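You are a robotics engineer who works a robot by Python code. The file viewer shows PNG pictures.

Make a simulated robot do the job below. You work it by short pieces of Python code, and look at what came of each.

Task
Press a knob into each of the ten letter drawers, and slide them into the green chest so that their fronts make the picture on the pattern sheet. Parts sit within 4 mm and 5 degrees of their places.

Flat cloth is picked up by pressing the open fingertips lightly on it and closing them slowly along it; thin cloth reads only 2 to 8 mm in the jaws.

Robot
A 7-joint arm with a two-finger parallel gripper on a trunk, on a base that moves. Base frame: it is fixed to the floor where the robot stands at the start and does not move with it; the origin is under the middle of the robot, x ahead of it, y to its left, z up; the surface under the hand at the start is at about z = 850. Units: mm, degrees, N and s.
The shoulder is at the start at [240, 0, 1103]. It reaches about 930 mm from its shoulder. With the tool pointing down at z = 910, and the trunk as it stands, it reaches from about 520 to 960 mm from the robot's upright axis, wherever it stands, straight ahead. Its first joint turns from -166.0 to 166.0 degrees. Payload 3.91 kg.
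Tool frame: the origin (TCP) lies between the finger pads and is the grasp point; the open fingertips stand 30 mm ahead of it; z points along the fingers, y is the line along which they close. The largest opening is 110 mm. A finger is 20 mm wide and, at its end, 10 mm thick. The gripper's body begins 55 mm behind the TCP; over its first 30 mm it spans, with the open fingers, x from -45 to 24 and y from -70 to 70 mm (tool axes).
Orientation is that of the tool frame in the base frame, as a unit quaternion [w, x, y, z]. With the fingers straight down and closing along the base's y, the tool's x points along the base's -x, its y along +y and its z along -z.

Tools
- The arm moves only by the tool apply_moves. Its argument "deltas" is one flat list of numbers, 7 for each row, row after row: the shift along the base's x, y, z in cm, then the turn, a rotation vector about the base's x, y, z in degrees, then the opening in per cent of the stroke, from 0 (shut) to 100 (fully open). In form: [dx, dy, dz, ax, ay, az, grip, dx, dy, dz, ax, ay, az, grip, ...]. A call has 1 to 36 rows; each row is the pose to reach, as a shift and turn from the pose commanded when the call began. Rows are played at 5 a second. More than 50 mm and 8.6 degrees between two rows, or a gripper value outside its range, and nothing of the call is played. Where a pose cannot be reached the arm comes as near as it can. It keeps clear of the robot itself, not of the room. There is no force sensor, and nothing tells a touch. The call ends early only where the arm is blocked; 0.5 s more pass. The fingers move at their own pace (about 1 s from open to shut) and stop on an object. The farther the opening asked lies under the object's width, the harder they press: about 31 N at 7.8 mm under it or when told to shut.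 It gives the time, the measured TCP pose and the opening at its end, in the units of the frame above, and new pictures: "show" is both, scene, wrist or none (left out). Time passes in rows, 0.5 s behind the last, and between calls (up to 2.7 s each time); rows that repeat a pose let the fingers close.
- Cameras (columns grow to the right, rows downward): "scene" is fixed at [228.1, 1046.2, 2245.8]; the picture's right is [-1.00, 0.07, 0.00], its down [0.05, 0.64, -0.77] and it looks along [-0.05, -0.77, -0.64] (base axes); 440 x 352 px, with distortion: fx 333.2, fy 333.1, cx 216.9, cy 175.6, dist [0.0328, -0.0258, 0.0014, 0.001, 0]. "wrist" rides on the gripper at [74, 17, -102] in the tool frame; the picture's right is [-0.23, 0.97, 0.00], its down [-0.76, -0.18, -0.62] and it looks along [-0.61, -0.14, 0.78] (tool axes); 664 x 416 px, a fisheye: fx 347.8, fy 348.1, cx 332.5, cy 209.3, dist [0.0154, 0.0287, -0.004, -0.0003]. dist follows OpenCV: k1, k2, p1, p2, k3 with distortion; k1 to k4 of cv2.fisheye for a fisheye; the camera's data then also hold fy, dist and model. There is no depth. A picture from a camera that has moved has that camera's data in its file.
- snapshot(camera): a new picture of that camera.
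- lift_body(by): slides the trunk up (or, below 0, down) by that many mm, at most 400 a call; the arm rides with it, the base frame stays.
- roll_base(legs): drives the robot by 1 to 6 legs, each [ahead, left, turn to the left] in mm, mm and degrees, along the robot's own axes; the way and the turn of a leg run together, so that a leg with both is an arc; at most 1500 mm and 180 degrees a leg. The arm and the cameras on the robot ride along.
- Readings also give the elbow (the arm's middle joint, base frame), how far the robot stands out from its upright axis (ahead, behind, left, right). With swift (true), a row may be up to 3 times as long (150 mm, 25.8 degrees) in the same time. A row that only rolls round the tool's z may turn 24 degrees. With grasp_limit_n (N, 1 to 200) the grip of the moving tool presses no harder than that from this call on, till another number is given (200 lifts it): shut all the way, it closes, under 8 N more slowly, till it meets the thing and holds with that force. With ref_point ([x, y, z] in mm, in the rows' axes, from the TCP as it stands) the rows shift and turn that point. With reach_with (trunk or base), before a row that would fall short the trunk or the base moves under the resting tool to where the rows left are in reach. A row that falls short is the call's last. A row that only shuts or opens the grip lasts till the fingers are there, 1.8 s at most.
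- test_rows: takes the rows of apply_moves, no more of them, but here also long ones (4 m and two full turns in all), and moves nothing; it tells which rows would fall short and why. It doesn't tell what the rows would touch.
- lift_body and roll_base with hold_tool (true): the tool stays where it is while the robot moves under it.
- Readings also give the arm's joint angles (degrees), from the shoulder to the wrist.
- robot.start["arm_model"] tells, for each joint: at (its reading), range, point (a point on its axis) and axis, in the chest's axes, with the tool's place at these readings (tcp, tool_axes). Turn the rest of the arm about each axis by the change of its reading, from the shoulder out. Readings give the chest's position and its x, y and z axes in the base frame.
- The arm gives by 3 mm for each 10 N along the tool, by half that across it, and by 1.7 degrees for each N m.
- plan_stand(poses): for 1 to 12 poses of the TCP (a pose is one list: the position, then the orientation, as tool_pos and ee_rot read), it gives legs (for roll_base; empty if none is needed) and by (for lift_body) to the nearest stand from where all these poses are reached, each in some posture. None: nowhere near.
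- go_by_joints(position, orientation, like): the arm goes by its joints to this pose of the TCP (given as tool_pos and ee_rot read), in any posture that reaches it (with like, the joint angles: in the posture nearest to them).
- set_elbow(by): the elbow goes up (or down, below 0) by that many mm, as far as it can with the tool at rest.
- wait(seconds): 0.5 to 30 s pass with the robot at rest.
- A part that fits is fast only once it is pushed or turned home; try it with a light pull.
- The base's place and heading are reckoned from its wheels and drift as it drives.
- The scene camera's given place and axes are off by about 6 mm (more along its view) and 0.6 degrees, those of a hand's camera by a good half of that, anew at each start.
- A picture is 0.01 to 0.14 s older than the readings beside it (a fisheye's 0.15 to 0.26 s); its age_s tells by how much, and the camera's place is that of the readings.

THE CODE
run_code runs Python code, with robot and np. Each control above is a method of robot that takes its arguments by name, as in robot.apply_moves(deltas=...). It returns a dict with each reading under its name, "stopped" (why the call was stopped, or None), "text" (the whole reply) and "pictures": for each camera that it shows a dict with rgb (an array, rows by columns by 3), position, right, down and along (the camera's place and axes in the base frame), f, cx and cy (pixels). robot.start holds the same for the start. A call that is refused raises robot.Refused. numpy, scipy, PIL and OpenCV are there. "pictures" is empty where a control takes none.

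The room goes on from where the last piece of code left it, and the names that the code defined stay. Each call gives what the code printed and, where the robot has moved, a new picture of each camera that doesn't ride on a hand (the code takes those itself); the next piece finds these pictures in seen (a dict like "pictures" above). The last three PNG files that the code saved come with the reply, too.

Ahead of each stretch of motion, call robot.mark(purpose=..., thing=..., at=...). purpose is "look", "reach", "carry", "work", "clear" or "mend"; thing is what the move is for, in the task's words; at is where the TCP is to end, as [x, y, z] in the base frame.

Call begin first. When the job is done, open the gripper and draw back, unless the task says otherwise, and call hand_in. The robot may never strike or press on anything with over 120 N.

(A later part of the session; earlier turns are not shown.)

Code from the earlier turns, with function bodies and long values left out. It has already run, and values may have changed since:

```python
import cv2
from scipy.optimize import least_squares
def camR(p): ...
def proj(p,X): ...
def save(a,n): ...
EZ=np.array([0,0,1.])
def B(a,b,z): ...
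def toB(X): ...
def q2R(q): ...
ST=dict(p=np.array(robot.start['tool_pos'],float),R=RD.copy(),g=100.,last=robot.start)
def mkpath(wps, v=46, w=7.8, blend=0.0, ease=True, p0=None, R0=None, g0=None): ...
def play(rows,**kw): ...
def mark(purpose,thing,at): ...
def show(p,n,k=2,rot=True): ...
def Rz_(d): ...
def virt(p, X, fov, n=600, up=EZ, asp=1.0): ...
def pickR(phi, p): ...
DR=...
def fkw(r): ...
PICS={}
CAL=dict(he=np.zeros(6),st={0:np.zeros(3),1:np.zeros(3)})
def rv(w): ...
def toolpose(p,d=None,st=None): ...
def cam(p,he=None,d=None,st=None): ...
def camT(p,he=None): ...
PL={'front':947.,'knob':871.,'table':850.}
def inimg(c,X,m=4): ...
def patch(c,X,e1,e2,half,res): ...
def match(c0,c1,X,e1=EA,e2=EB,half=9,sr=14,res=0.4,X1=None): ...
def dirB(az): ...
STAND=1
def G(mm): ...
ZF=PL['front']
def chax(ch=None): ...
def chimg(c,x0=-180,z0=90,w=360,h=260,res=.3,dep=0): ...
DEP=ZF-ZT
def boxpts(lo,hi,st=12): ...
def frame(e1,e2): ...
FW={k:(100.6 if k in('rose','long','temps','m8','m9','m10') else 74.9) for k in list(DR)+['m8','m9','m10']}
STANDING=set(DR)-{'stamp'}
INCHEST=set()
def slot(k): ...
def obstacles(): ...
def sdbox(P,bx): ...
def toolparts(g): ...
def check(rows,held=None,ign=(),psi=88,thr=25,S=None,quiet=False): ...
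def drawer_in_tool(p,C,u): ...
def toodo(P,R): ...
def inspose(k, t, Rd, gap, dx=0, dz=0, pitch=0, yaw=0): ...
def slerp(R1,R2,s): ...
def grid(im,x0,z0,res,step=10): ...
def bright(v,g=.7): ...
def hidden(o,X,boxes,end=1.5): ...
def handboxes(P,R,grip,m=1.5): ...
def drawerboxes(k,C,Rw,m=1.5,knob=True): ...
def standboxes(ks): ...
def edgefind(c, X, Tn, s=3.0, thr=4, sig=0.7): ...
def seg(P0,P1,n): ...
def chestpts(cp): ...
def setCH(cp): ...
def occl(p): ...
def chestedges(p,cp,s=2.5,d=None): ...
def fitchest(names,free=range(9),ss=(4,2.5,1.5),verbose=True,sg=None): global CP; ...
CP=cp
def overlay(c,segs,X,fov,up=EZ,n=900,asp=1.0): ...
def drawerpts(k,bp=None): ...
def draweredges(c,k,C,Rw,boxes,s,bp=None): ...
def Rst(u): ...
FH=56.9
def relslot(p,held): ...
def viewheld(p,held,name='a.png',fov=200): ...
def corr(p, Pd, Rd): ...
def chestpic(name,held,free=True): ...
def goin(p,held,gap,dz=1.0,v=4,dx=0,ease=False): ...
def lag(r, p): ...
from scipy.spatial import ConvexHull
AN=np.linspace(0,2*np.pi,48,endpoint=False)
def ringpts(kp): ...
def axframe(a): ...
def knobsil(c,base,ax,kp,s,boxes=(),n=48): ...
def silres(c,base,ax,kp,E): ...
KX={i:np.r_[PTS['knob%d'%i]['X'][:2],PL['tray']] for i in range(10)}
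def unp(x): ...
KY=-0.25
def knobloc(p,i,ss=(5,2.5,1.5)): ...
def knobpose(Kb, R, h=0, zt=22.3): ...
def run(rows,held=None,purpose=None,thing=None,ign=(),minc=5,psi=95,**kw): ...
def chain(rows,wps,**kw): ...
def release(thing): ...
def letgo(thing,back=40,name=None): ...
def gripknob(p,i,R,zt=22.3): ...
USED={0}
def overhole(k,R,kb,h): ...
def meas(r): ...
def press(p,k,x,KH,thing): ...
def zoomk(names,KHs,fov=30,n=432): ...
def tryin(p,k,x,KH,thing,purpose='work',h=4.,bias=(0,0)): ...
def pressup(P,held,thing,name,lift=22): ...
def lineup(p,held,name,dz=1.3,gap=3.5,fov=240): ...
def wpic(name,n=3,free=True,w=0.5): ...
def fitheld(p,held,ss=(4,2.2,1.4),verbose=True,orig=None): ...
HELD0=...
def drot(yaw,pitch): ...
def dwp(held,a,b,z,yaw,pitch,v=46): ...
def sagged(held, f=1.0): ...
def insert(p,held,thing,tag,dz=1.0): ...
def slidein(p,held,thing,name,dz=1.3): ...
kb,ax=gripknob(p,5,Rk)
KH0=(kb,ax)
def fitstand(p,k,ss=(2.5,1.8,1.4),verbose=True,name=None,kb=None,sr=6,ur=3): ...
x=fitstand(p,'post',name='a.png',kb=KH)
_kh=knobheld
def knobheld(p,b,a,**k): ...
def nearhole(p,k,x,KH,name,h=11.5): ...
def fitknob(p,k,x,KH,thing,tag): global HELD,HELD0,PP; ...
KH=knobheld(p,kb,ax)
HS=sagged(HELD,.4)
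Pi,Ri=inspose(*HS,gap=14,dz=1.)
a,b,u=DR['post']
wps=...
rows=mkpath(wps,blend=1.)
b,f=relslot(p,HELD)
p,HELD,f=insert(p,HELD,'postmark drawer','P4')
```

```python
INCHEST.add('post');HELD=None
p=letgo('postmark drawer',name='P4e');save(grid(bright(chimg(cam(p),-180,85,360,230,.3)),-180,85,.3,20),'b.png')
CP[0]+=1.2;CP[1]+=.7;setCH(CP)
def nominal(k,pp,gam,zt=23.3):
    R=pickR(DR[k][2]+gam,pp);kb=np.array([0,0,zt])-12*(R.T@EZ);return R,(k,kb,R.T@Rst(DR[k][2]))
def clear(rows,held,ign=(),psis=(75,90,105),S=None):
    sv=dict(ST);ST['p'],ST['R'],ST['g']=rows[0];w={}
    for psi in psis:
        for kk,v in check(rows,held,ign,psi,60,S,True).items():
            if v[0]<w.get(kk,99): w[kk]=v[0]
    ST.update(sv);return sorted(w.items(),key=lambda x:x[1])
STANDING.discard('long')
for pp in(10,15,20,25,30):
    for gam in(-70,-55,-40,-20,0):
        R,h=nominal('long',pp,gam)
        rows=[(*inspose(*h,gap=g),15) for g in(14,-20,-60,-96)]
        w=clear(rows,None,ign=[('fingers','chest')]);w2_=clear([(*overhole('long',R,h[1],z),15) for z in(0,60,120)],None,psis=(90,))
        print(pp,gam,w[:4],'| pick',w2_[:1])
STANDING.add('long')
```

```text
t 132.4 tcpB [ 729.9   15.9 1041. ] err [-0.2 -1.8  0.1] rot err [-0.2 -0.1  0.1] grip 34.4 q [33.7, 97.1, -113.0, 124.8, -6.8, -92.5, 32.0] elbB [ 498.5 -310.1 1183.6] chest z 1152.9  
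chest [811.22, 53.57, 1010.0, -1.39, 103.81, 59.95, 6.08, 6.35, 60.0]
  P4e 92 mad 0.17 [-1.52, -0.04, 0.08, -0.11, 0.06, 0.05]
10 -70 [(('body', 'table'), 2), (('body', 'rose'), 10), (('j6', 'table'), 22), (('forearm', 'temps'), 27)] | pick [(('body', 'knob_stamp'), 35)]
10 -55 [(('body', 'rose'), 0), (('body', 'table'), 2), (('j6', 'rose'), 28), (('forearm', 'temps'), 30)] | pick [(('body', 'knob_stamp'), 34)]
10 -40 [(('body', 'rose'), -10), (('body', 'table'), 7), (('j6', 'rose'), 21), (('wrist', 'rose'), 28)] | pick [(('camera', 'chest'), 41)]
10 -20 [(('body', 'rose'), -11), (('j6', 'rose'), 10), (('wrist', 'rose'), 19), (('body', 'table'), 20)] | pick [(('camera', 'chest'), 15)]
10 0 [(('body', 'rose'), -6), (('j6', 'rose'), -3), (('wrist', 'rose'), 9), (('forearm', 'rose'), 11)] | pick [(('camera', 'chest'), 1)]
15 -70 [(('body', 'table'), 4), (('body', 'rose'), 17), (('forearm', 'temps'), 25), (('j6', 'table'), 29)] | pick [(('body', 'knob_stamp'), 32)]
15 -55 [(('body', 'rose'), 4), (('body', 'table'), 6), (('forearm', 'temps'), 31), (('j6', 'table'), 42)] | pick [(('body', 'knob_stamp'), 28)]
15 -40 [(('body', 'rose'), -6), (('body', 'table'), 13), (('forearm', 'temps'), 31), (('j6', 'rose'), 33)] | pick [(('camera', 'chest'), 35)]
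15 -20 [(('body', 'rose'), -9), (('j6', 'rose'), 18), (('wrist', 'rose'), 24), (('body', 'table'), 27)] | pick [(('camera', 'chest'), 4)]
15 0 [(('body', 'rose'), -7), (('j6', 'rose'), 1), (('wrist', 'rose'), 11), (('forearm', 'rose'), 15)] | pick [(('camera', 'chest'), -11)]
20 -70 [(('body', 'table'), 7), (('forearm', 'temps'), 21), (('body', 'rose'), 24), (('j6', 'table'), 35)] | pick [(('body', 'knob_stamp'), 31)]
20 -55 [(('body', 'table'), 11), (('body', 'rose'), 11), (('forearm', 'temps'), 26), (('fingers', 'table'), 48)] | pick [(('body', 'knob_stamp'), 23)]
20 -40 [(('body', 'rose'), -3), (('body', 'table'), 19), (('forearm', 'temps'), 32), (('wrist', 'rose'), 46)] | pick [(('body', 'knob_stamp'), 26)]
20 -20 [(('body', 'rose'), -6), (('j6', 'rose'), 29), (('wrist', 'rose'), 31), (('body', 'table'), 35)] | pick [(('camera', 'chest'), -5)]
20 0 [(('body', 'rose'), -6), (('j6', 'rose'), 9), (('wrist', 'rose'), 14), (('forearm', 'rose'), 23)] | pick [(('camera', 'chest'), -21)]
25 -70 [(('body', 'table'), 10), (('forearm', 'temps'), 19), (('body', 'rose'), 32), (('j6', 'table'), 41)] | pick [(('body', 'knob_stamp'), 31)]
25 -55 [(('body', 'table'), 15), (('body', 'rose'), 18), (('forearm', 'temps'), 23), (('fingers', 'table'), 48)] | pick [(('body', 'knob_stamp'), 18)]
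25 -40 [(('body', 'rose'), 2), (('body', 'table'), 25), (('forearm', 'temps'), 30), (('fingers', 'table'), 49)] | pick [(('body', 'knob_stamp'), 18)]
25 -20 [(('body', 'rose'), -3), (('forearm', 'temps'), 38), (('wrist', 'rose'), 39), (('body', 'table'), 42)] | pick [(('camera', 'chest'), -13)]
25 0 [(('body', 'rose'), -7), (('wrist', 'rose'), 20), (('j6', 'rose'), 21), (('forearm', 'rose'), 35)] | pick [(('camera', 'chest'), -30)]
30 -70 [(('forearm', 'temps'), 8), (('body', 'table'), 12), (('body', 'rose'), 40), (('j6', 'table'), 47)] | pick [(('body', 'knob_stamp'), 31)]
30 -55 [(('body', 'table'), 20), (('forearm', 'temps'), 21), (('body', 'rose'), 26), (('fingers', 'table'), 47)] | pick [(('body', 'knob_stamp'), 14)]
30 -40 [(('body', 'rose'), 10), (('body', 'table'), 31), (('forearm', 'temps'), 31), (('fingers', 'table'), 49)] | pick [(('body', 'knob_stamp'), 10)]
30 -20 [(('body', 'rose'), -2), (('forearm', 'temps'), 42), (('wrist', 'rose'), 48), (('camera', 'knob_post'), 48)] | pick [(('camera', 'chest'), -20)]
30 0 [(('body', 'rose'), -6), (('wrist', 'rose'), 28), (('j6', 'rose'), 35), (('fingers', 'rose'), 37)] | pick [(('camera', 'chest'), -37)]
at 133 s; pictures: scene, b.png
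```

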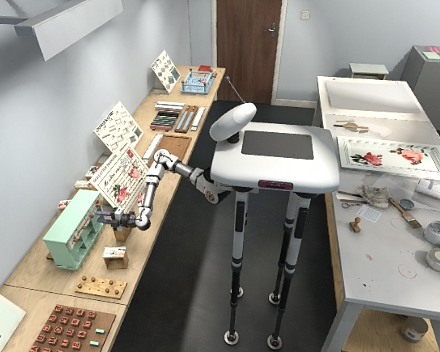

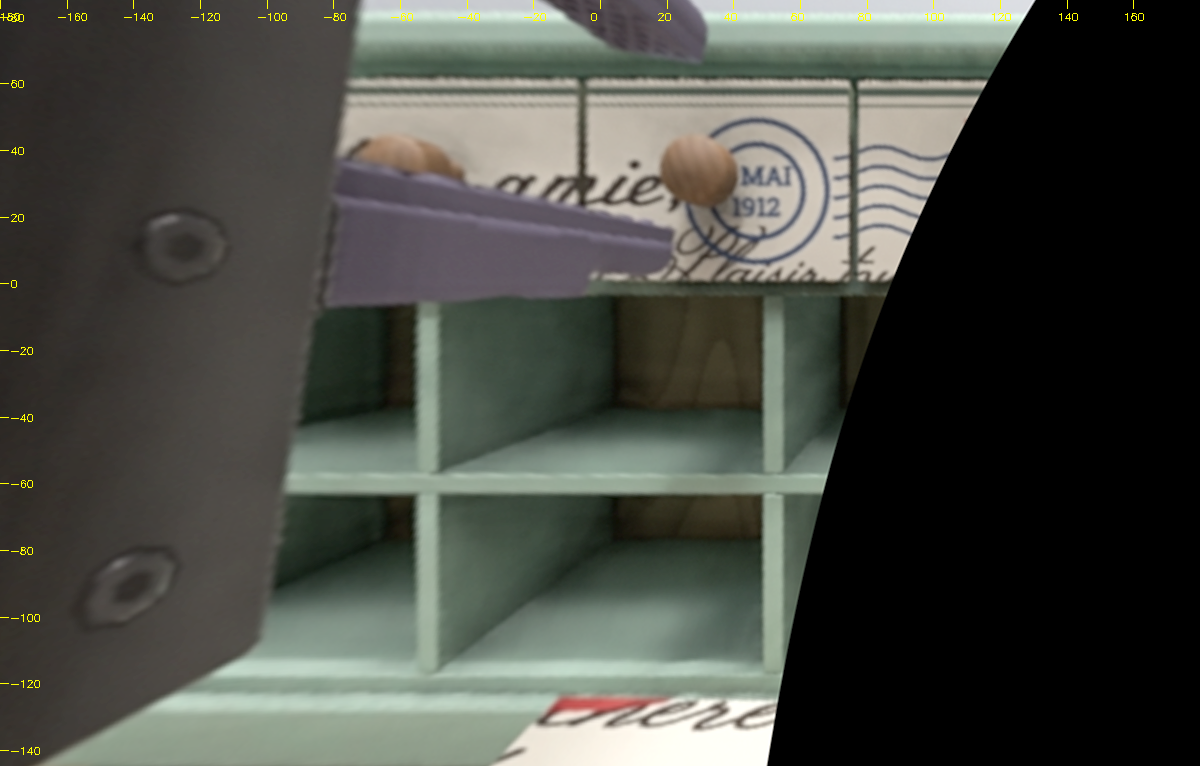

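```python
def relcam(c,C,Rw):
    q=dict(c);q['position']=(c['position']-C)@Rw;R=Rw.T@camR(c);q['right'],q['down'],q['along']=R.T;return q
def relboxes(bx,C,Rw): return [((b[0]-C)@Rw,Rw.T@b[1],b[2]) for b in bx]
EX=np.array([1.,0,0]);EY=np.array([0,1.,0])
def template(p,k,x,KH):
    C=B(*x[:3]);Rw=Rst(x[3]);P_,R_=toolpose(p)
    bx=handboxes(P_,R_,p['grip'],1)+[(P_+R_@(KH[0]+KH[1]*5),R_@axframe(KH[1]),np.array([9.5,9.5,12]))]
    return dict(c=relcam(cam(p),C,Rw),bx=relboxes(bx,C,Rw),k=k)
def texmatches(p,held,TP,half=4.):
    k,t,Rd=held;c1=relcam(camT(p),t,Rd);bx1=relboxes(handboxes(np.zeros(3),np.eye(3),p['grip'],1),t,Rd)+[(np.array([0,0,8.]),np.eye(3),np.array([9.5,9.5,9]))];o=[]
    for x_ in np.linspace(-FW[k]/2+half+1,FW[k]/2-half-1,int(FW[k]/5)):
        for y_ in np.linspace(-FH/2+half+1,FH/2-half-1,10):
            X=np.array([x_,y_,0]);cs=X+(half+.7)*np.array([[1,1,0],[1,-1,0],[-1,1,0],[-1,-1,0],[1,0,0],[-1,0,0],[0,1,0],[0,-1,0],[0,0,0]])
            if hidden(TP['c']['position'],cs,TP['bx'],0).any() or hidden(c1['position'],cs,bx1,0).any(): continue
            if patch(TP['c'],X,EX,EY,half,.5).std((0,1)).max()<12: continue
            r=match(TP['c'],c1,X,EX,EY,half=half,sr=2,res=.2)
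            if r and r[1]>.9: o.append((X,r[0]))
    return np.array([a for a,_ in o]),np.array([b for _,b in o])
def texheld(p,held,TP,pri=(.4,.4,.3,3,3,3)):
    k,t0,R0=held;P,uv=texmatches(p,held,TP);ct=camT(p);piv=t0+R0@[0,0,12]
    def pose(x): R=rv(x[3:]);return piv+R@(t0-piv)+x[:3],R@R0
    def f(y,parts=False):
        t,R=pose(y);e=(proj(ct,t+P@R.T)-uv).ravel()
        return e if parts else np.r_[np.sign(e)*np.sqrt(np.log1p((e/.15)**2)),y/pri]
    o=least_squares(f,np.zeros(6));sd=np.sqrt(np.diag(np.linalg.inv(o.jac.T@o.jac)))
    print('tex',len(P),'mad %.2f'%np.median(np.abs(f(o.x,True))),o.x.round(2).tolist(),'sd',sd.round(2).tolist());return (k,*pose(o.x))
def backof(h): return h[1]-h[2][:,2]*DEP
sv=set(STANDING);svH=HELD0
for k,n0,n1s in(('stamp','S1b',('S1f','S1g')),('Ma','M2c',('M2f','M2g')),('here','H3b',('H3d','H3l1')),('post','P4b',('P4d','P4l1'))):
    STANDING=set();p0=PICS[n0];KH_=(PICS[n1s[0]]['held'][1],np.array([0,0,-1.]));x=fitstand(p0,k,kb=KH_,verbose=False,sr=3,ur=1);TP=template(p0,k,x,KH_)
    for n in n1s:
        h0=PICS[n]['held'];HELD0=h0;he_=fitheld(PICS[n],h0,verbose=False);ht=texheld(PICS[n],h0,TP)
        print(k,n,'back: texture - edges (r,u,f)',((backof(ht)-backof(he_))@he_[2]).round(2).tolist(),'front',((ht[1]-he_[1])@he_[2]).round(2).tolist())
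STANDING=sv;HELD0=svH
```

```text
tex 6 mad 0.03 [-0.0, 0.21, 0.13, -0.27, -0.97, -0.24] sd [0.15, 0.11, 0.25, 0.82, 1.8, 0.47]
stamp S1f back: texture - edges (r,u,f) [0.24, -1.07, -0.25] front [-0.07, -0.3, -0.25]
tex 6 mad 0.05 [-0.05, 0.13, 0.14, -0.44, -1.13, -0.1] sd [0.17, 0.12, 0.25, 0.86, 1.82, 0.48]
stamp S1g back: texture - edges (r,u,f) [-1.52, -2.04, -0.25] front [-0.25, -0.25, -0.27]
tex 9 mad 0.03 [0.24, -0.15, 0.06, -0.71, -0.75, -0.19] sd [0.14, 0.08, 0.25, 0.56, 0.92, 0.22]
Ma M2f back: texture - edges (r,u,f) [0.18, -0.21, -0.22] front [-0.1, 0.17, -0.22]
tex 10 mad 0.06 [0.31, -0.19, 0.1, -0.16, -0.27, 0.85] sd [0.14, 0.08, 0.25, 0.47, 0.97, 0.2]
Ma M2g back: texture - edges (r,u,f) [0.09, -0.17, -0.18] front [0.03, 0.46, -0.18]
Traceback (most recent call last):
  File "code72", line 33, in <module>
    h0=PICS[n]['held'];HELD0=h0;he_=fitheld(PICS[n],h0,verbose=False);ht=texheld(PICS[n],h0,TP)
                                                                         ~~~~~~~^^^^^^^^^^^^^^^
  File "code72", line 26, in texheld
    o=least_squares(f,np.zeros(6));sd=np.sqrt(np.diag(np.linalg.inv(o.jac.T@o.jac)))
  File "code72", line 24, in f
    t,R=pose(y);e=(proj(ct,t+P@R.T)-uv).ravel()
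                             ~^~~~
ValueError: matmul: Input operand 1 has a mismatch in its core dimension 0, with gufunc signature (n?,k),(k,m?)->(n?,m?) (size 3 is different from 0)
at 133 s; pictures: none, as the robot has not moved
```

```python
STANDING=set(sv);HELD0=svH
from scipy.ndimage import gaussian_filter,binary_erosion
def texheld(p,held,TP,pri=(.4,.3,.3,3,3,3),res=.35,verbose=True):
    k,t0,R0=held;ct=camT(p);piv=t0+R0@[0,0,12]
    xs=np.arange(-FW[k]/2+.9,FW[k]/2-.8,res);ys=np.arange(-FH/2+.9,FH/2-.8,res);X,Y=np.meshgrid(xs,ys);P=np.c_[X.ravel(),Y.ravel(),0*X.ravel()];sh=X.shape
    bx1=relboxes(handboxes(np.zeros(3),np.eye(3),p['grip'],1.5),t0,R0)+[(np.array([0,0,8.]),np.eye(3),np.array([10,10,9]))];c1=relcam(ct,t0,R0)
    def ins(uv): return (uv[:,0]>3)&(uv[:,0]<660)&(uv[:,1]>3)&(uv[:,1]<412)
    M=(~hidden(TP['c']['position'],P,TP['bx'],0)&~hidden(c1['position'],P,bx1,0)&ins(proj(TP['c'],P))&ins(proj(c1,P))).reshape(sh);Mf=M.astype(float)
    def feat(img,uv,s):
        g=np.log(img[...,1].astype(np.float32)+15);a=cv2.remap(g,uv[:,0].reshape(sh).astype(np.float32),uv[:,1].reshape(sh).astype(np.float32),cv2.INTER_CUBIC).astype(float)
        lo=gaussian_filter(a*Mf,s/res)/np.maximum(gaussian_filter(Mf,s/res),1e-3);hi=gaussian_filter(a*Mf,3*s/res)/np.maximum(gaussian_filter(Mf,3*s/res),1e-3);return (lo-hi)[M]
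    def pose(x): R=rv(x[3:]);return piv+R@(t0-piv)+x[:3],R@R0
    x=np.zeros(6)
    for s in(1.3,.6):
        T_=feat(TP['c']['rgb'],proj(TP['c'],P),s)
        def f(y):
            t,R=pose(y);I=feat(ct['rgb'],proj(ct,t+P@R.T),s);return I-T_*(I@T_)/(T_@T_)
        for it in range(6):
            e=f(x);st=np.array([.05,.05,.05,.1,.1,.1]);J=np.stack([(f(x+d)-f(x-d))/(2*d.sum()) for d in np.diag(st)],1)
            sg=max(1.5*np.sqrt(np.mean(np.minimum(e*e,9*np.mean(e*e)))),.004);w=1/(1+(e/(2*sg))**2)/sg**2/(4*np.pi*(s/res)**2)
            A=(J*w[:,None]).T@J+np.diag(1/np.array(pri)**2);dx=np.linalg.solve(A,-(J*w[:,None]).T@e-x/np.array(pri)**2);x=x+dx
            if np.abs(dx).max()<.01: break
    if verbose: print('tex n',M.sum(),'res %.2f'%(np.std(e)/np.std(T_)),x.round(2).tolist(),'sd',np.sqrt(np.diag(np.linalg.inv(A))).round(2).tolist())
    return (k,*pose(x))
try:
  for k,n0,n1s in(('stamp','S1b',('S1f','S1g')),('Ma','M2c',('M2f','M2g')),('here','H3b',('H3d','H3l1')),('post','P4b',('P4d','P4l1'))):
    STANDING=set();p0=PICS[n0];KH_=(PICS[n1s[0]]['held'][1],np.array([0,0,-1.]));x=fitstand(p0,k,kb=KH_,verbose=False,sr=3,ur=1);TP=template(p0,k,x,KH_)
    for n in n1s:
        h0=PICS[n]['held'];HELD0=h0;he_=fitheld(PICS[n],h0,verbose=False);ht=texheld(PICS[n],h0,TP)
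        print('  ',k,n,'back: texture - edges (r,u,f)',((backof(ht)-backof(he_))@he_[2]).round(2).tolist(),'front',((ht[1]-he_[1])@he_[2]).round(2).tolist())
finally: STANDING=set(sv);HELD0=svH
print(STANDING)
```

```text
tex n 11107 res 0.10 [-0.02, 0.17, 0.25, -0.43, -1.28, -0.38] sd [0.04, 0.04, 0.11, 0.23, 0.27, 0.06]
   stamp S1f back: texture - edges (r,u,f) [-0.17, -1.65, -0.35] front [-0.15, -0.33, -0.36]
tex n 11110 res 0.10 [-0.22, 0.07, 0.44, -0.71, -0.25, -0.07] sd [0.04, 0.04, 0.11, 0.22, 0.26, 0.06]
   stamp S1g back: texture - edges (r,u,f) [0.12, -1.61, -0.56] front [-0.23, -0.24, -0.57]
tex n 11548 res 0.11 [0.28, -0.12, 0.03, -0.61, -1.24, -0.2] sd [0.04, 0.05, 0.07, 0.21, 0.12, 0.05]
   Ma M2f back: texture - edges (r,u,f) [-0.74, -0.51, -0.19] front [-0.14, 0.14, -0.19]
tex n 11464 res 0.11 [0.22, -0.14, 0.45, -0.11, -0.57, 0.72] sd [0.04, 0.05, 0.07, 0.22, 0.12, 0.05]
   Ma M2g back: texture - edges (r,u,f) [-0.55, -0.45, -0.53] front [-0.08, 0.35, -0.53]
tex n 11793 res 0.09 [0.11, -0.14, -0.14, -0.31, 0.78, -0.32] sd [0.03, 0.08, 0.08, 0.28, 0.25, 0.11]
   here H3d back: texture - edges (r,u,f) [0.44, -0.82, 0.06] front [-0.22, 0.34, 0.05]
tex n 11747 res 0.09 [0.51, -0.2, -0.12, -0.09, -0.76, 0.02] sd [0.03, 0.07, 0.08, 0.26, 0.26, 0.09]
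   here H3l1 back: texture - edges (r,u,f) [-0.19, -0.39, 0.05] front [-0.19, 0.4, 0.05]
tex n 13220 res 0.15 [-0.06, -0.37, 0.87, -0.52, 0.12, -0.32] sd [0.04, 0.02, 0.1, 0.15, 0.22, 0.07]
   post P4d back: texture - edges (r,u,f) [-0.55, -0.21, -0.71] front [-0.26, 0.53, -0.72]
tex n 13356 res 0.15 [-0.3, -0.48, 0.85, -0.42, 0.03, -0.57] sd [0.04, 0.02, 0.1, 0.15, 0.22, 0.07]
   post P4l1 back: texture - edges (r,u,f) [-0.43, -0.31, -0.71] front [-0.25, 0.49, -0.71]
{'m10', 'rose', 'long', 'm8', 'temps', 'm9'}
at 133 s; pictures: none, as the robot has not moved
```

```python
DR['long']=(680.5,-43.4,-2.3)
for phi in(303,325,345,360):
    R=pickR(phi,25);print(phi,clear([(*knobpose(KX[3],R,z,23.8),G(36)) for z in(0,40,100)],None,ign=[('fingers','tray'),('fingers','table')],psis=(90,))[:3])
R0=ST['R'];P0=ST['p'];Rk=pickR(340,25);Pk,_=knobpose(KX[3],Rk,36,23.8)
rows=mkpath([(B(680,90,1065),slerp(R0,Rk,.28),G(36)),(B(640,265,1050),slerp(R0,Rk,.85),G(36)),(Pk+B(-2,-2,45),Rk,G(36)),(Pk,Rk,G(36),35)],blend=.8)
run(rows,None,'reach','knob',minc=10)
p=wpic('K5a');show(p,'a.png',rot=False)
for i in set(range(10))-USED:
    if inimg(cam(p),[KX[i]],25):
        X,e=knobloc(p,i)
        if X is not None: print(i,toB(X),toB(X-KX[i]),round(e,2))
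```

```text
303 [(('camera', 'rose'), -10), (('body', 'rose'), 40), (('wrist', 'rose'), 48)]
325 [(('camera', 'rose'), 20), (('body', 'rose'), 35), (('j6', 'chest'), 49)]
345 [(('body', 'rose'), 41), (('j6', 'chest'), 47), (('camera', 'chest'), 48)]
360 [(('fingers', 'letters'), 51), (('body', 'tray'), 54), (('body', 'rose'), 54)]
19 rows; near: {('fingers', 'tray'): (20, 18)} 
 q min [ -10.   78. -102.   55.  -16.  -93.  -95.] max [ 40.  93. -80. 131. 110. -70.  12.]
t 137.0 tcpB [631.  301.4 932.1] err [-0.7  0.8 -1.5] rot err [0.1 0.4 0.1] grip 36.3 q [-10.3, 88.7, -93.5, 54.2, 116.2, -88.9, -96.2] elbB [ 528.5  -37.6 1141.6] chest z 1150.3  
1 [577.8 304.6 864.1] [ 0.5 -0.7  0. ] 0.25
2 [621.7 261.5 864.1] [ 0.8 -0.4  0. ] 0.16
3 [622.8 303.3 864.1] [ 0.6 -0.8  0. ] 0.33
at 137 s; pictures: scene, a.png
```

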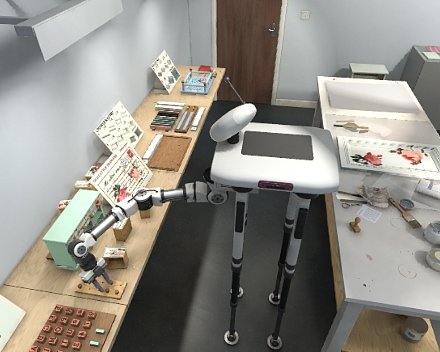

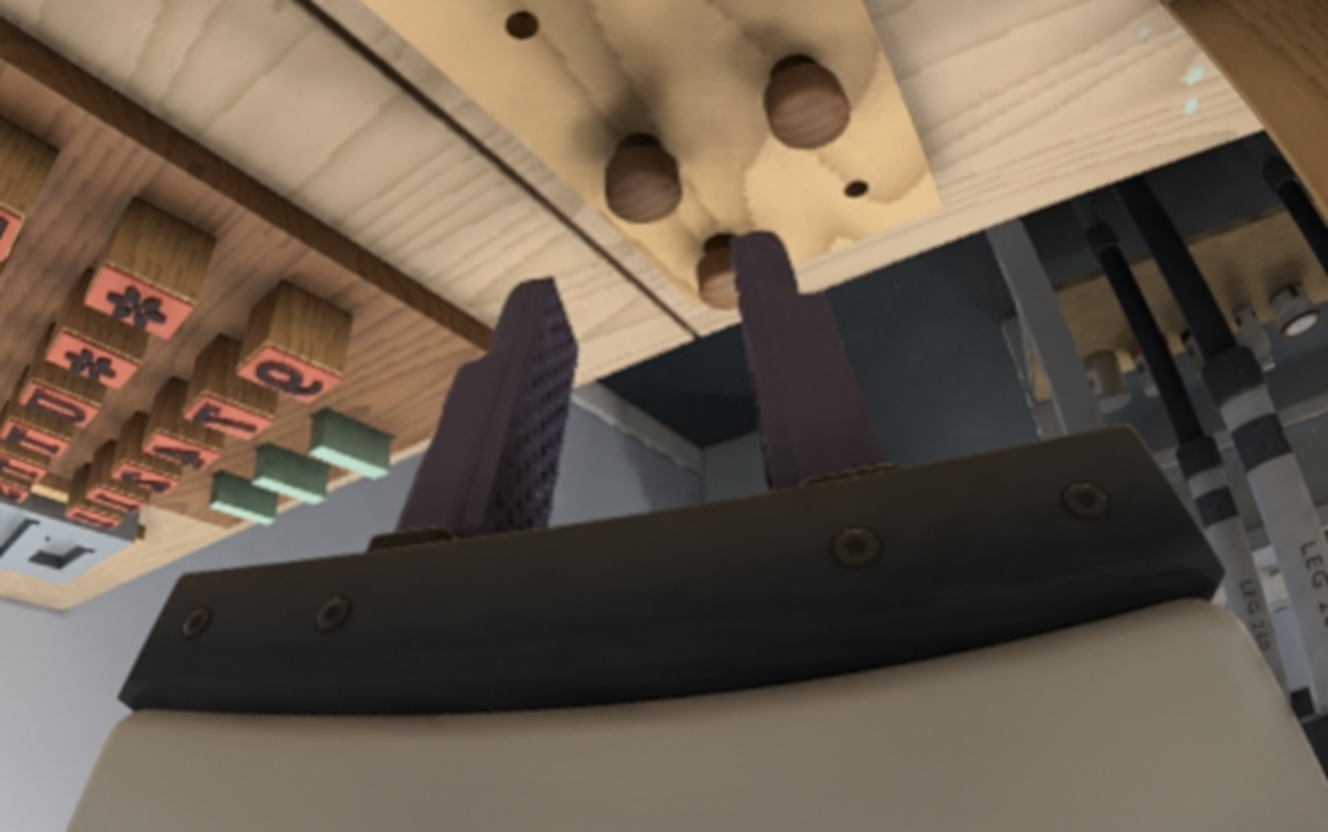

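```python
def gripknob(p,i,R,zt=22.3):
    X,e=knobloc(p,i);assert X is not None and e<.45 and np.linalg.norm(X-KX[i])<5,(X,e)
    Pc,Rc=corr(p,*knobpose(X,R,0,zt));rows=mkpath([(Pc+[0,0,12],Rc,ST['g'],22),(Pc,Rc,ST['g'],12)],blend=.3)
    rows+=[(Pc,Rc,0.)]
    mark('reach','knob',Pc);r=play(rows);KX[i]=X;USED.add(i)
    Pr=(2*np.array(r['tool_pos'])+fkw(r)[0]+Pc+(p['p0']-p['raw']['cmd']))/4;Rr=q2R(r['ee_rot'])
    q=dict(p,p0=Pr,R0=Rr);P_,R_=toolpose(q);kb=(X-P_)@R_;ax=R_.T@EZ;print('knob base in tool',kb.round(2).tolist(),'grip',r['grip_width'])
    assert 15<r['grip_width']<18.5
    return kb,ax
def traypose(p,skip=()):
    # tray holes on a 45 x 42 grid: returns the tray plane's height and the hole places in this picture's frame
    c=cam(p);hb=handboxes(*toolpose(p),p['grip'],2);x=np.array([*toB(KX[2])[:2],PL['tray'],-1.45,2.9]);x0=x.copy()
    def H(x,i): return B(x[0],x[1],x[2])+dirB(x[3])*45*(i//2-1)+dirB(x[3]+90)*41.95*(i%2)
    kb_=[(KX[j]+[0,0,8],np.eye(3),np.array([10,10,9])) for j in set(range(10))-USED|set(skip)]
    ring=np.c_[np.cos(AN),np.sin(AN),0*AN];tn=np.c_[-np.sin(AN),np.cos(AN),0*AN]
    hs=[i for i in USED-set(skip) if inimg(c,H(x,i)+5*ring,3) and not hidden(c['position'],H(x,i)+4*ring,hb+kb_,0).any()]
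    for s in(5,2.5,1.5):
        E=[]
        for i in hs:
            uv,nn,ok,g=edgefind(c,H(x,i)+x[4]*ring,tn,s,thr=10);E.append((uv,nn,ok))
        def f(y):
            e=np.concatenate([np.sum((proj(c,H(y,i)+y[4]*ring)-uv)*nn,1)[ok] for i,(uv,nn,ok) in zip(hs,E)])/(.4*s)
            return np.r_[np.sign(e)*np.sqrt(np.log1p(e*e)),(y-x0)/[3,3,1.5,1,.3]]
        o=least_squares(f,x);x=o.x
    print('tray holes',hs,x.round(2).tolist(),'sd',np.sqrt(np.diag(np.linalg.inv(o.jac.T@o.jac))).round(2).tolist());return x,H
xt,H_=traypose(p)
kb,ax=gripknob(p,3,Rk,23.8)
p=wpic('K5b');xt,H_=traypose(p,skip=[3]);P_,R_=toolpose(p);kb2=(H_(xt,3)-P_)@R_;print('from the tray holes',kb2.round(2).tolist(),'difference (x, y, up)',((kb2-kb)@np.c_[np.cross([0,1,0],ax)*-1,[0,1,0],ax]).round(2).tolist())
KH=knobheld(p,kb2,ax);save(zoomk(['K5b'],[KH],fov=40),'b.png');show(p,'a.png',rot=False)
```

```text
tray holes [0, 5] [621.27, 261.67, 863.31, -1.4, 3.32] sd [0.1, 0.07, 0.15, 0.06, 0.03]
t 139.2 tcpB [632.5 299.8 897.4] err [ 0.   0.7 -1. ] rot err [-0.1  0.1 -0.2] grip 16.6 q [-10.6, 85.7, -94.0, 53.2, 113.7, -87.4, -97.3] elbB [ 527.4  -34.9 1120.8] chest z 1150.3  
knob base in tool [4.72, -0.29, 34.8] grip 16.6
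tray holes [0, 5] [621.01, 262.82, 863.58, -1.36, 3.32] sd [0.1, 0.07, 0.12, 0.07, 0.03]
from the tray holes [3.83, -1.25, 35.87] difference (x, y, up) [-1.25, -0.96, -0.6]
K5b knob in hand [2.94, -0.17, 35.29] x [0.55, 0.07, -0.09, 0.9] 19 mad 0.77
at 140 s; pictures: scene, b.png, a.png
```

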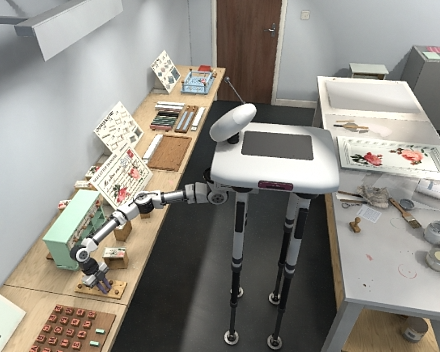

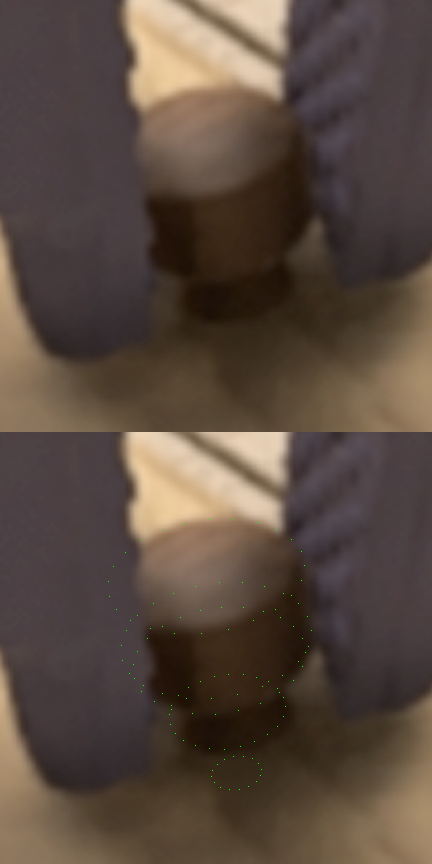

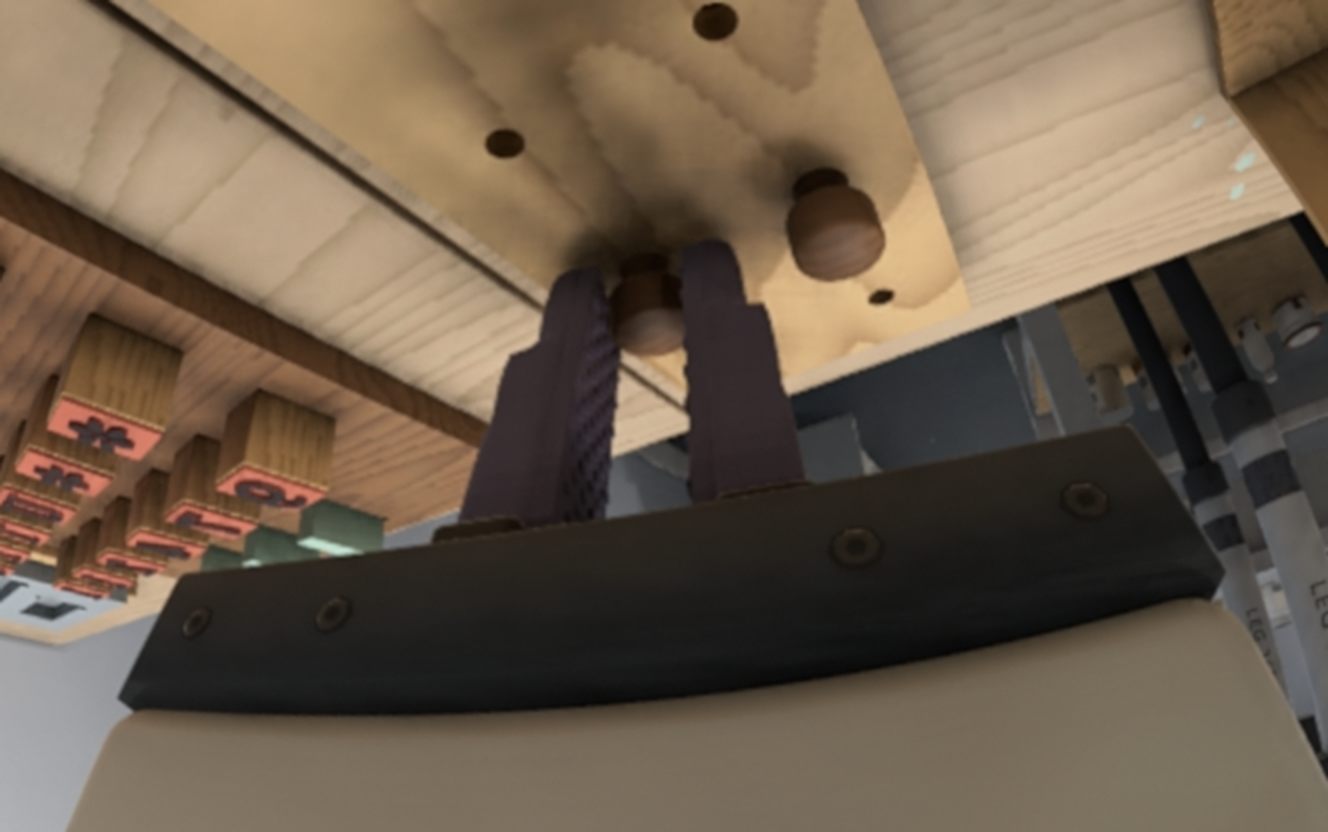

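```python
kb=np.array([kb2[0],KY,kb2[2]]);KH0=(kb,ax)
R1=pickR(DR['long'][2]-55,25);Ph,_=overhole('long',R1,kb,22);P0=ST['p']
rows=mkpath([(P0+[0,0,22],None,0,18),(P0+B(0,-8,110),slerp(Rk,R1,.05),0),(P0+B(15,-90,150),slerp(Rk,R1,.4),0),(Ph+B(-10,80,35),slerp(Rk,R1,.95),0),(Ph+B(0,10,14),R1,0,35),(Ph,R1,0,15)],blend=.6)
run(rows,None,'carry','knob for the bottom middle drawer',ign=[('fingers','tray'),('fingers','table')],minc=8)
p=wpic('L5a');KH=(kb,ax);x=fitstand(p,'long',name='a.png',kb=KH);save(zoomk(['K5b','L5a'],[KH,KH],fov=45,n=600),'b.png')
```

```text
14 rows; near: {} 
 q min [-11.  83. -88.  53. 108. -96. -96.] max [ 44.  93. -81.  91. 116. -90. -68.]
t 142.9 tcpB [ 685.7  -53.7 1011.1] err [-0.9 -0.3  1.4] rot err [ 0.1 -0.1  0.2] grip 16.6 q [44.8, 96.0, -88.6, 91.0, 120.3, -85.2, -77.0] elbB [ 461.4 -366.5 1187.8] chest z 1144.9  
long [682.47, -43.4, 953.16, -2.03] {'bt': (6, -0.34), 'fh+1': (20, 0.37), 'fh-1': (13, 0.49), 'fv+1': (10, 0.06), 'fv-1': (2, -0.51), 'lb+1': (1, 0.85), 'lt-1': (10, -0.19)}
at 143 s; pictures: scene, a.png, b.png
```

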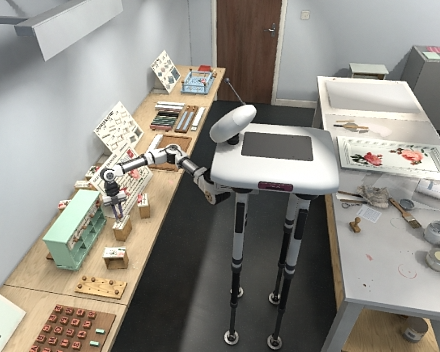

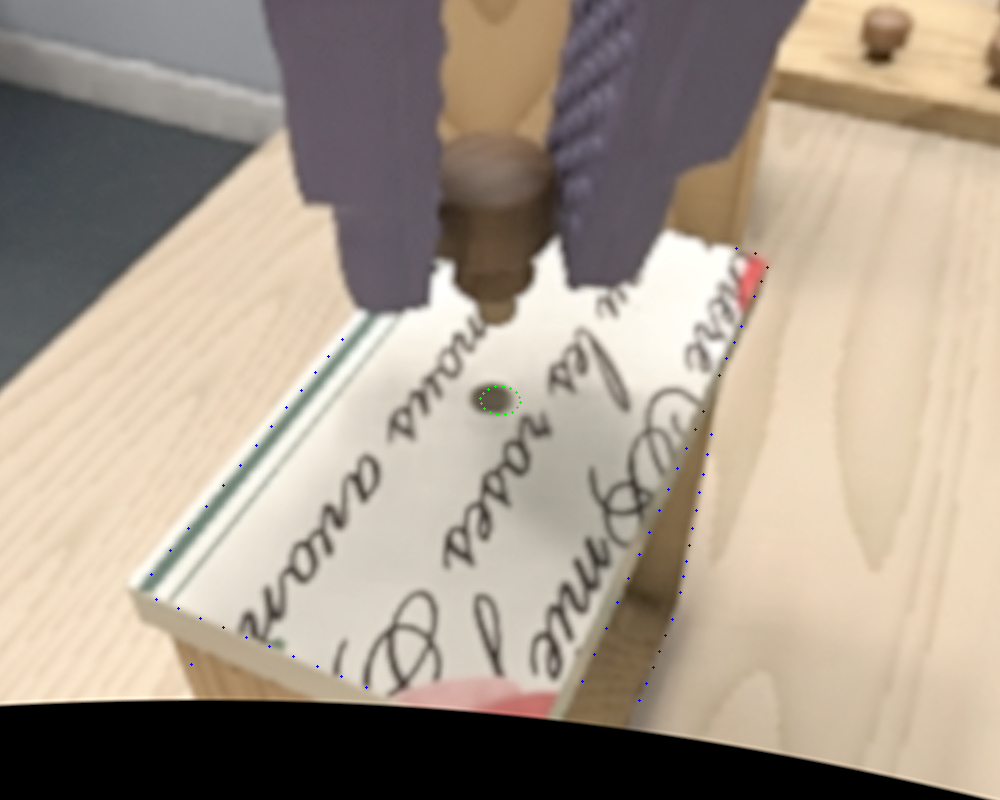

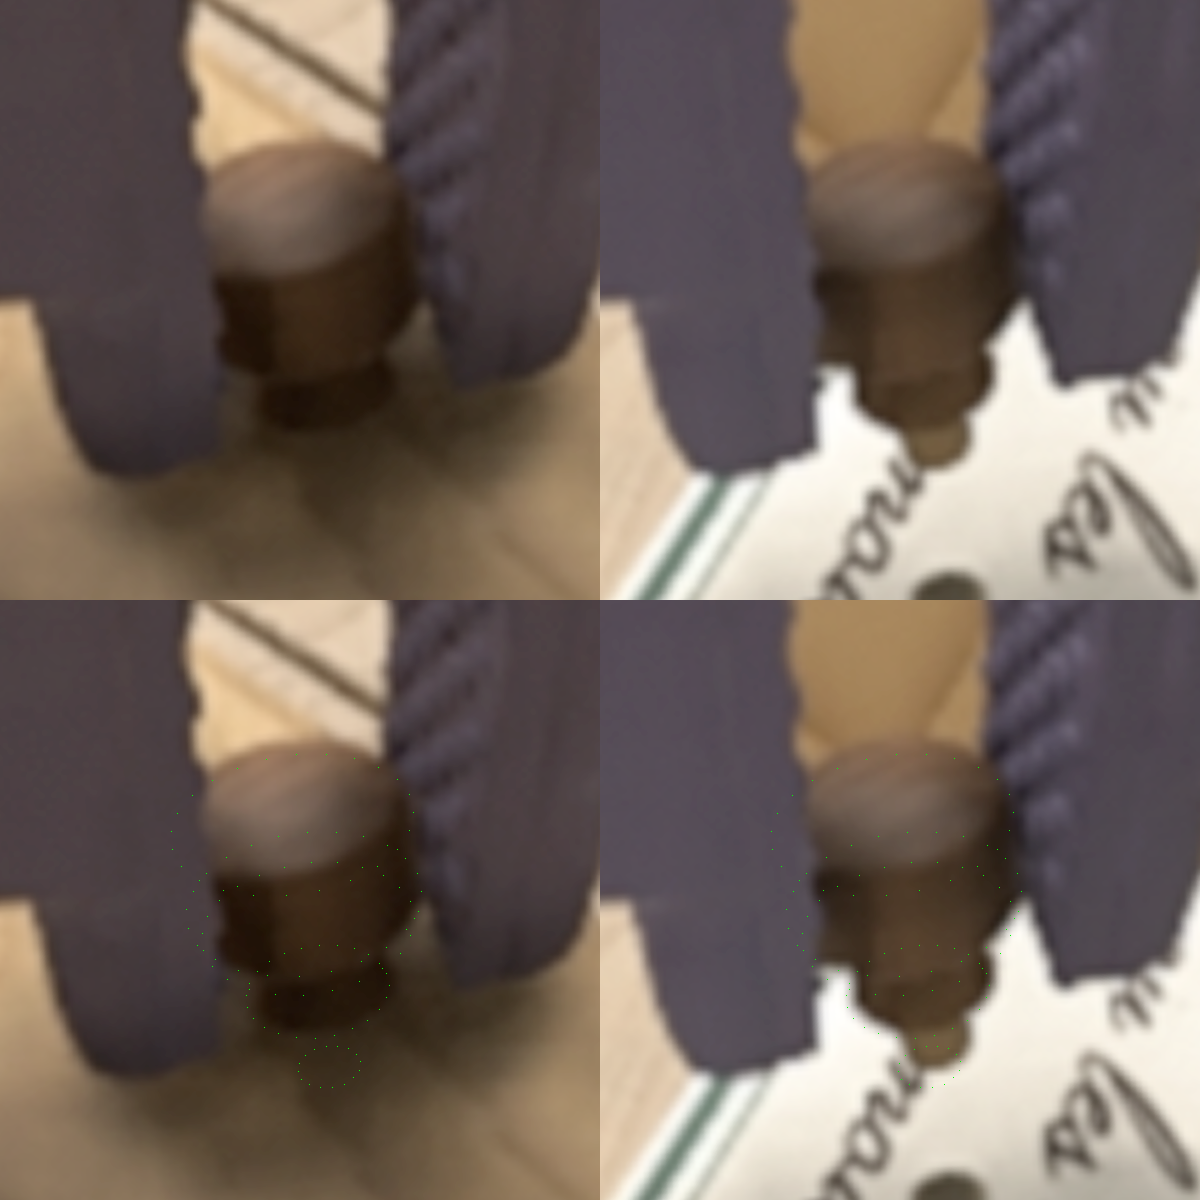

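```python
USED.discard(3);xa,Ha=traypose(PICS['K5a']);USED.add(3);xb,Hb=traypose(PICS['K5b'],skip=[3])
def rings2(kp): return ringpts(np.array(kp))
KP2=np.array([5.1,0, 7.5,6., 9.0,8., 9.0,14., 7.8,16.])
def ringsil(c,base,ax,kp,s,boxes=()):
    X=base+ringpts(kp)@axframe(ax).T;uv=proj(c,X);v=ConvexHull(uv).vertices;P=X[v];Tn=np.cross(ax,P-base);Tn/=np.linalg.norm(Tn,axis=1)[:,None]
    e,nn,ok,g=edgefind(c,P,Tn,s,thr=4);nn=nn*np.sign(np.sum((e-uv.mean(0))*nn,1))[:,None]
    if len(boxes): ok&=~hidden(c['position'],P+(P-X.mean(0))*.1,boxes,end=-12)
    return e[ok],nn[ok],np.clip(g[ok]/15,.3,1)
VW=[('K5a',Ha(xa,2)),('K5a',Ha(xa,3)),('K5b',Hb(xb,2))]+[(n,None,i) for n,i in(('K3a',7),('K3a',6),('K3a',5),('K2a',4),('K2a',2),('K2a',6),('K1b',0),('K1b',2),('K4a',5))]
VB=[]
for v in VW:
    if v[1] is not None: VB.append((v[0],v[1],.25))
    else:
        X=knobloc(PICS[v[0]],v[2])[0]
        if X is not None: VB.append((v[0],X,1.))
up_=lambda x:np.insert(x[:9],1,0)
x=np.r_[np.delete(KP2,1),np.zeros(2*len(VB))];cs=[cam(PICS[n]) for n,_,_ in VB]
for s in(3,2,1.5):
    bs=lambda x,j:VB[j][1]+[x[9+2*j],x[10+2*j],0]
    E=[ringsil(cs[j],bs(x,j),EZ,up_(x),s,handboxes(*toolpose(PICS[n]),PICS[n]['grip'])) for j,(n,_,_) in enumerate(VB)]
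    def f(y,parts=False):
        o=[silres(cs[j],bs(y,j),EZ,up_(y),E[j]) for j in range(len(VB))]
        if parts: return o
        e=np.concatenate([a*E[j][2] for j,a in enumerate(o)])/(.25*s)
        return np.r_[np.sign(e)*np.sqrt(np.log1p(e*e)),y[9:]/np.repeat([v[2] for v in VB],2),(y[:9]-np.delete(KP2,1))/1]
    x=least_squares(f,x).x
print(up_(x).round(2).tolist());KP2=up_(x)
for j,e in enumerate(f(x,True)): print(VB[j][0],len(e),'%.2f'%np.median(np.abs(e)),x[9+2*j:11+2*j].round(2).tolist())
ims=[]
for j in range(3):
    b_=bs(x,j);v=virt(cs[j],b_+[0,0,8],30,420);im=bright(v['rgb']).copy()
    for u in proj(v,b_+ringpts(KP2)[::2]): cv2.circle(im,(int(round(u[0])),int(round(u[1]))),1,(0,255,0),-1)
    ims.append(im)
save(np.hstack(ims),'a.png')
```

```text
tray holes [0, 5] [621.27, 261.67, 863.31, -1.4, 3.32] sd [0.1, 0.07, 0.15, 0.06, 0.03]
tray holes [0, 5] [621.01, 262.82, 863.58, -1.36, 3.32] sd [0.1, 0.07, 0.12, 0.07, 0.03]
[5.75, 0.0, 7.5, 6.0, 8.83, 8.55, 8.47, 16.99, 8.92, 15.98]
K5a 53 0.07 [-0.11, -0.06]
K5a 54 0.07 [0.02, -0.04]
K5b 49 0.09 [-0.1, -0.05]
K3a 54 0.08 [-0.01, -0.01]
K3a 50 0.09 [-0.01, -0.01]
K3a 52 0.06 [-0.0, -0.01]
K2a 54 0.08 [-0.0, 0.0]
K2a 54 0.19 [-0.02, 0.02]
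K2a 50 0.10 [0.02, -0.01]
K1b 54 0.10 [0.05, -0.03]
K1b 51 0.08 [0.0, 0.0]
K4a 54 0.09 [-0.0, -0.02]
at 143 s; pictures: a.png
```

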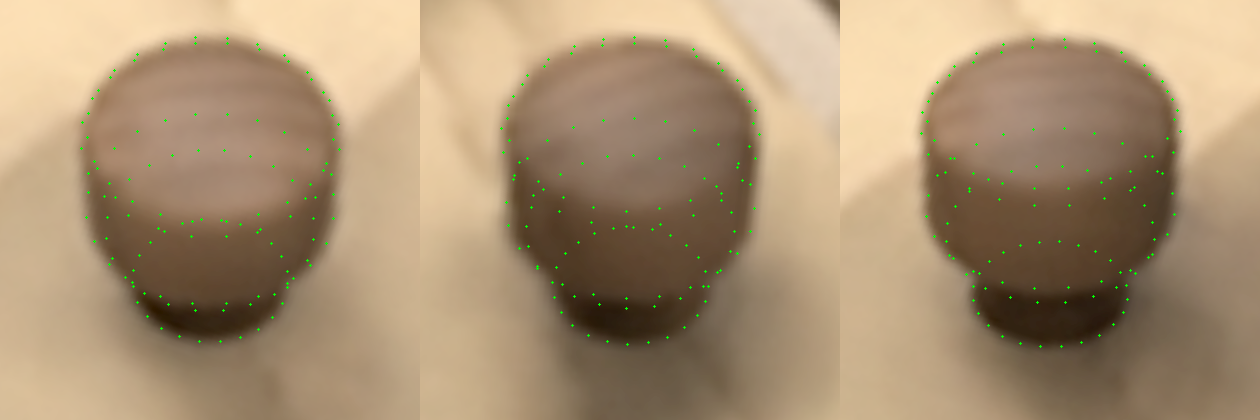

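```python
KP=KP2.copy()
RING=np.c_[np.cos(AN),np.sin(AN),0*AN];RTAN=np.c_[-np.sin(AN),np.cos(AN),0*AN]
def holefit(c,X,boxes=(),sr=3.5,r0=3.2):
    g=np.arange(-sr,sr+.01,.25);off=np.array([[i,j,0] for i in g for j in g]);im=np.log(c['rgb'].max(2).astype(np.float32)+10)
    vis=~hidden(c['position'],X+4*RING,boxes,0) if len(boxes) else np.ones(48,bool)
    def smp(r): uv=proj(c,((X+off)[:,None]+r*RING[vis][None]).reshape(-1,3)).reshape(len(off),-1,2).astype(np.float32);return cv2.remap(im,uv[...,0],uv[...,1],cv2.INTER_LINEAR)
    sc=np.clip(smp(r0+.7)-smp(r0-.7),-.2,.6).mean(1)-.3*smp(1.3).mean(1);x=np.r_[off[sc.argmax()][:2],r0]
    for s in(1.8,1.2):
        uv,nn,ok,gg=edgefind(c,X+[x[0],x[1],0]+x[2]*RING,RTAN,s,thr=8);ok&=vis;w=np.clip(gg/np.percentile(gg,70),0,1)[ok]**2
        def f(y):
            e=np.sum((proj(c,X+[y[0],y[1],0]+y[2]*RING)-uv)*nn,1)[ok]*w/.3;return np.r_[np.sign(e)*np.sqrt(np.log1p(e*e)),(y[2]-r0)/.05]
        x=least_squares(f,x).x
    return X+[x[0],x[1],0],x[2],ok.sum()
def knobbox(p,KH):
    P_,R_=toolpose(p);F=R_@axframe(KH[1]);return handboxes(P_,R_,p['grip'],.5)+[(P_+R_@(KH[0]+KH[1]*12),F,np.array([8,8,5])),(P_+R_@(KH[0]+KH[1]*3),F,np.array([4.7,4.7,3])),(P_+R_@(KH[0]-KH[1]*4),F,np.array([2.6,2.6,4.2]))]
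def fitstand2(p,k,KH,name=None,sr=3.5,x0=None,ur=2):
    # hole rim first, then the outline with the centre tied to the hole
    c=cam(p);bx=knobbox(p,KH);a,b,u=DR[k] if x0 is None else (x0[0],x0[1],x0[3]);Y,r_,n_=holefit(c,B(a,b,ZF),bx,sr);uvh=proj(c,Y)[0]
    x=np.r_[toB(Y),u];P,_,lab=drawerpts(k);bx=bx+standboxes(STANDING-{k})
    for s in(3.5,2,1.4):
        idx,uv,nn,w=draweredges(c,k,B(*x[:3]),Rst(x[3]),bx,s)
        def f(y,parts=False):
            e=np.sum((proj(c,B(*y[:3])+P[idx]@Rst(y[3]).T)-uv)*nn,1)
            return e if parts else np.r_[np.sign(e)*np.sqrt(np.log1p((e*w/(.3*s))**2)),(y[2]-ZF)/.25,(proj(c,B(*y[:3]))[0]-uvh)/.03]
        x=least_squares(f,x).x
    e=f(x,True);L=lab[idx];print(k,x.round(2).tolist(),'hole r %.2f n %d'%(r_,n_),{str(l):(int((L==l).sum()),round(float(np.median(e[L==l])),2)) for l in np.unique(L)})
    if name: save(overlay(c,[((B(*x[:3])+P@Rst(x[3]).T)[idx],(0,0,255)),(B(*x[:3])+3.2*RING[::3],(0,255,0))],B(*x[:3]),150,n=1000,asp=.8),name)
    return x
PEGL=7.6
def knobheld2(p,base0,ax0,hs=.3,fitL=False):
    global PEGL
    ct=camT(p);hb=handboxes(np.zeros(3),np.eye(3),p['grip'],.3);e1=np.cross([0,1.,0],ax0);x=np.r_[0,0,0,0,PEGL];base0=np.array([base0[0],KY,base0[2]])
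    def pose(x):
        ax=rv([0,x[2],0])@ax0;return base0+(12+x[3])*ax0+e1*x[0]+np.array([0,x[1],0])-12*ax,ax
    kps=lambda x:[np.r_[KP[2:]],np.array([5.15,0,5.15,2.]),np.array([2.5,-x[4],2.5,-x[4]+2])]
    for s in(4,2.2,1.5):
        b_,ax=pose(x);E=[]
        for j,kp in enumerate(kps(x)):
            e,nn,w=ringsil(ct,b_,ax,kp,s if j==0 else min(s,3),hb);dn=proj(ct,b_-ax*5)[0]-proj(ct,b_)[0];dn/=np.linalg.norm(dn);cs=nn@dn
            m=(cs<.8) if j==0 else ((cs>0)&(cs<.8) if j==1 else cs>0);E.append((e[m],nn[m],w[m]))
        def f(y,parts=False):
            o=[silres(ct,*pose(y),kp,e) for kp,e in zip(kps(y),E) if len(e[0])]
            if parts: return o
            e=np.concatenate(o)/(.3*s);return np.r_[np.sign(e)*np.sqrt(np.log1p(e*e)),y[0]/1.,y[1]/.3,y[2]/.7,y[3]/hs,(y[4]-PEGL)/(1 if fitL else .05)]
        x=least_squares(f,x).x
    if fitL: PEGL=x[4]
    print(p['name'],'knob',pose(x)[0].round(2).tolist(),'x',x.round(2).tolist(),[(len(e),round(float(np.median(e)),2)) for e in f(x,True)]);return pose(x)
p=PICS['L5a'];KH=knobheld2(p,*KH0,fitL=True);x=fitstand2(p,'long',KH,'a.png')
v=virt(camT(p),[2,0,32],36,800,up=np.array([0,0,-1.]));im=bright(v['rgb']).copy()
for u in proj(v,KH[0]+ringpts(np.r_[KP[2:],5.15,0,2.5,-PEGL])[::2]@axframe(KH[1]).T): cv2.circle(im,(int(round(u[0])),int(round(u[1]))),1,(0,255,0),-1)
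save(im,'b.png')
```

```text
L5a knob [3.69, -1.07, 35.6] x [0.05, -0.82, 0.14, 0.31, 6.63] [(7, -0.25), (10, -0.69), (23, 0.02)]
long [681.22, -43.81, 953.48, -3.34] hole r 3.15 n 48 {'bt': (6, 0.41), 'fh+1': (22, -0.16), 'fh-1': (13, 0.36), 'fv+1': (10, 0.02), 'fv-1': (4, -0.01), 'lb+1': (2, -0.03), 'lt-1': (11, 0.2)}
at 143 s; pictures: a.png, b.png
```

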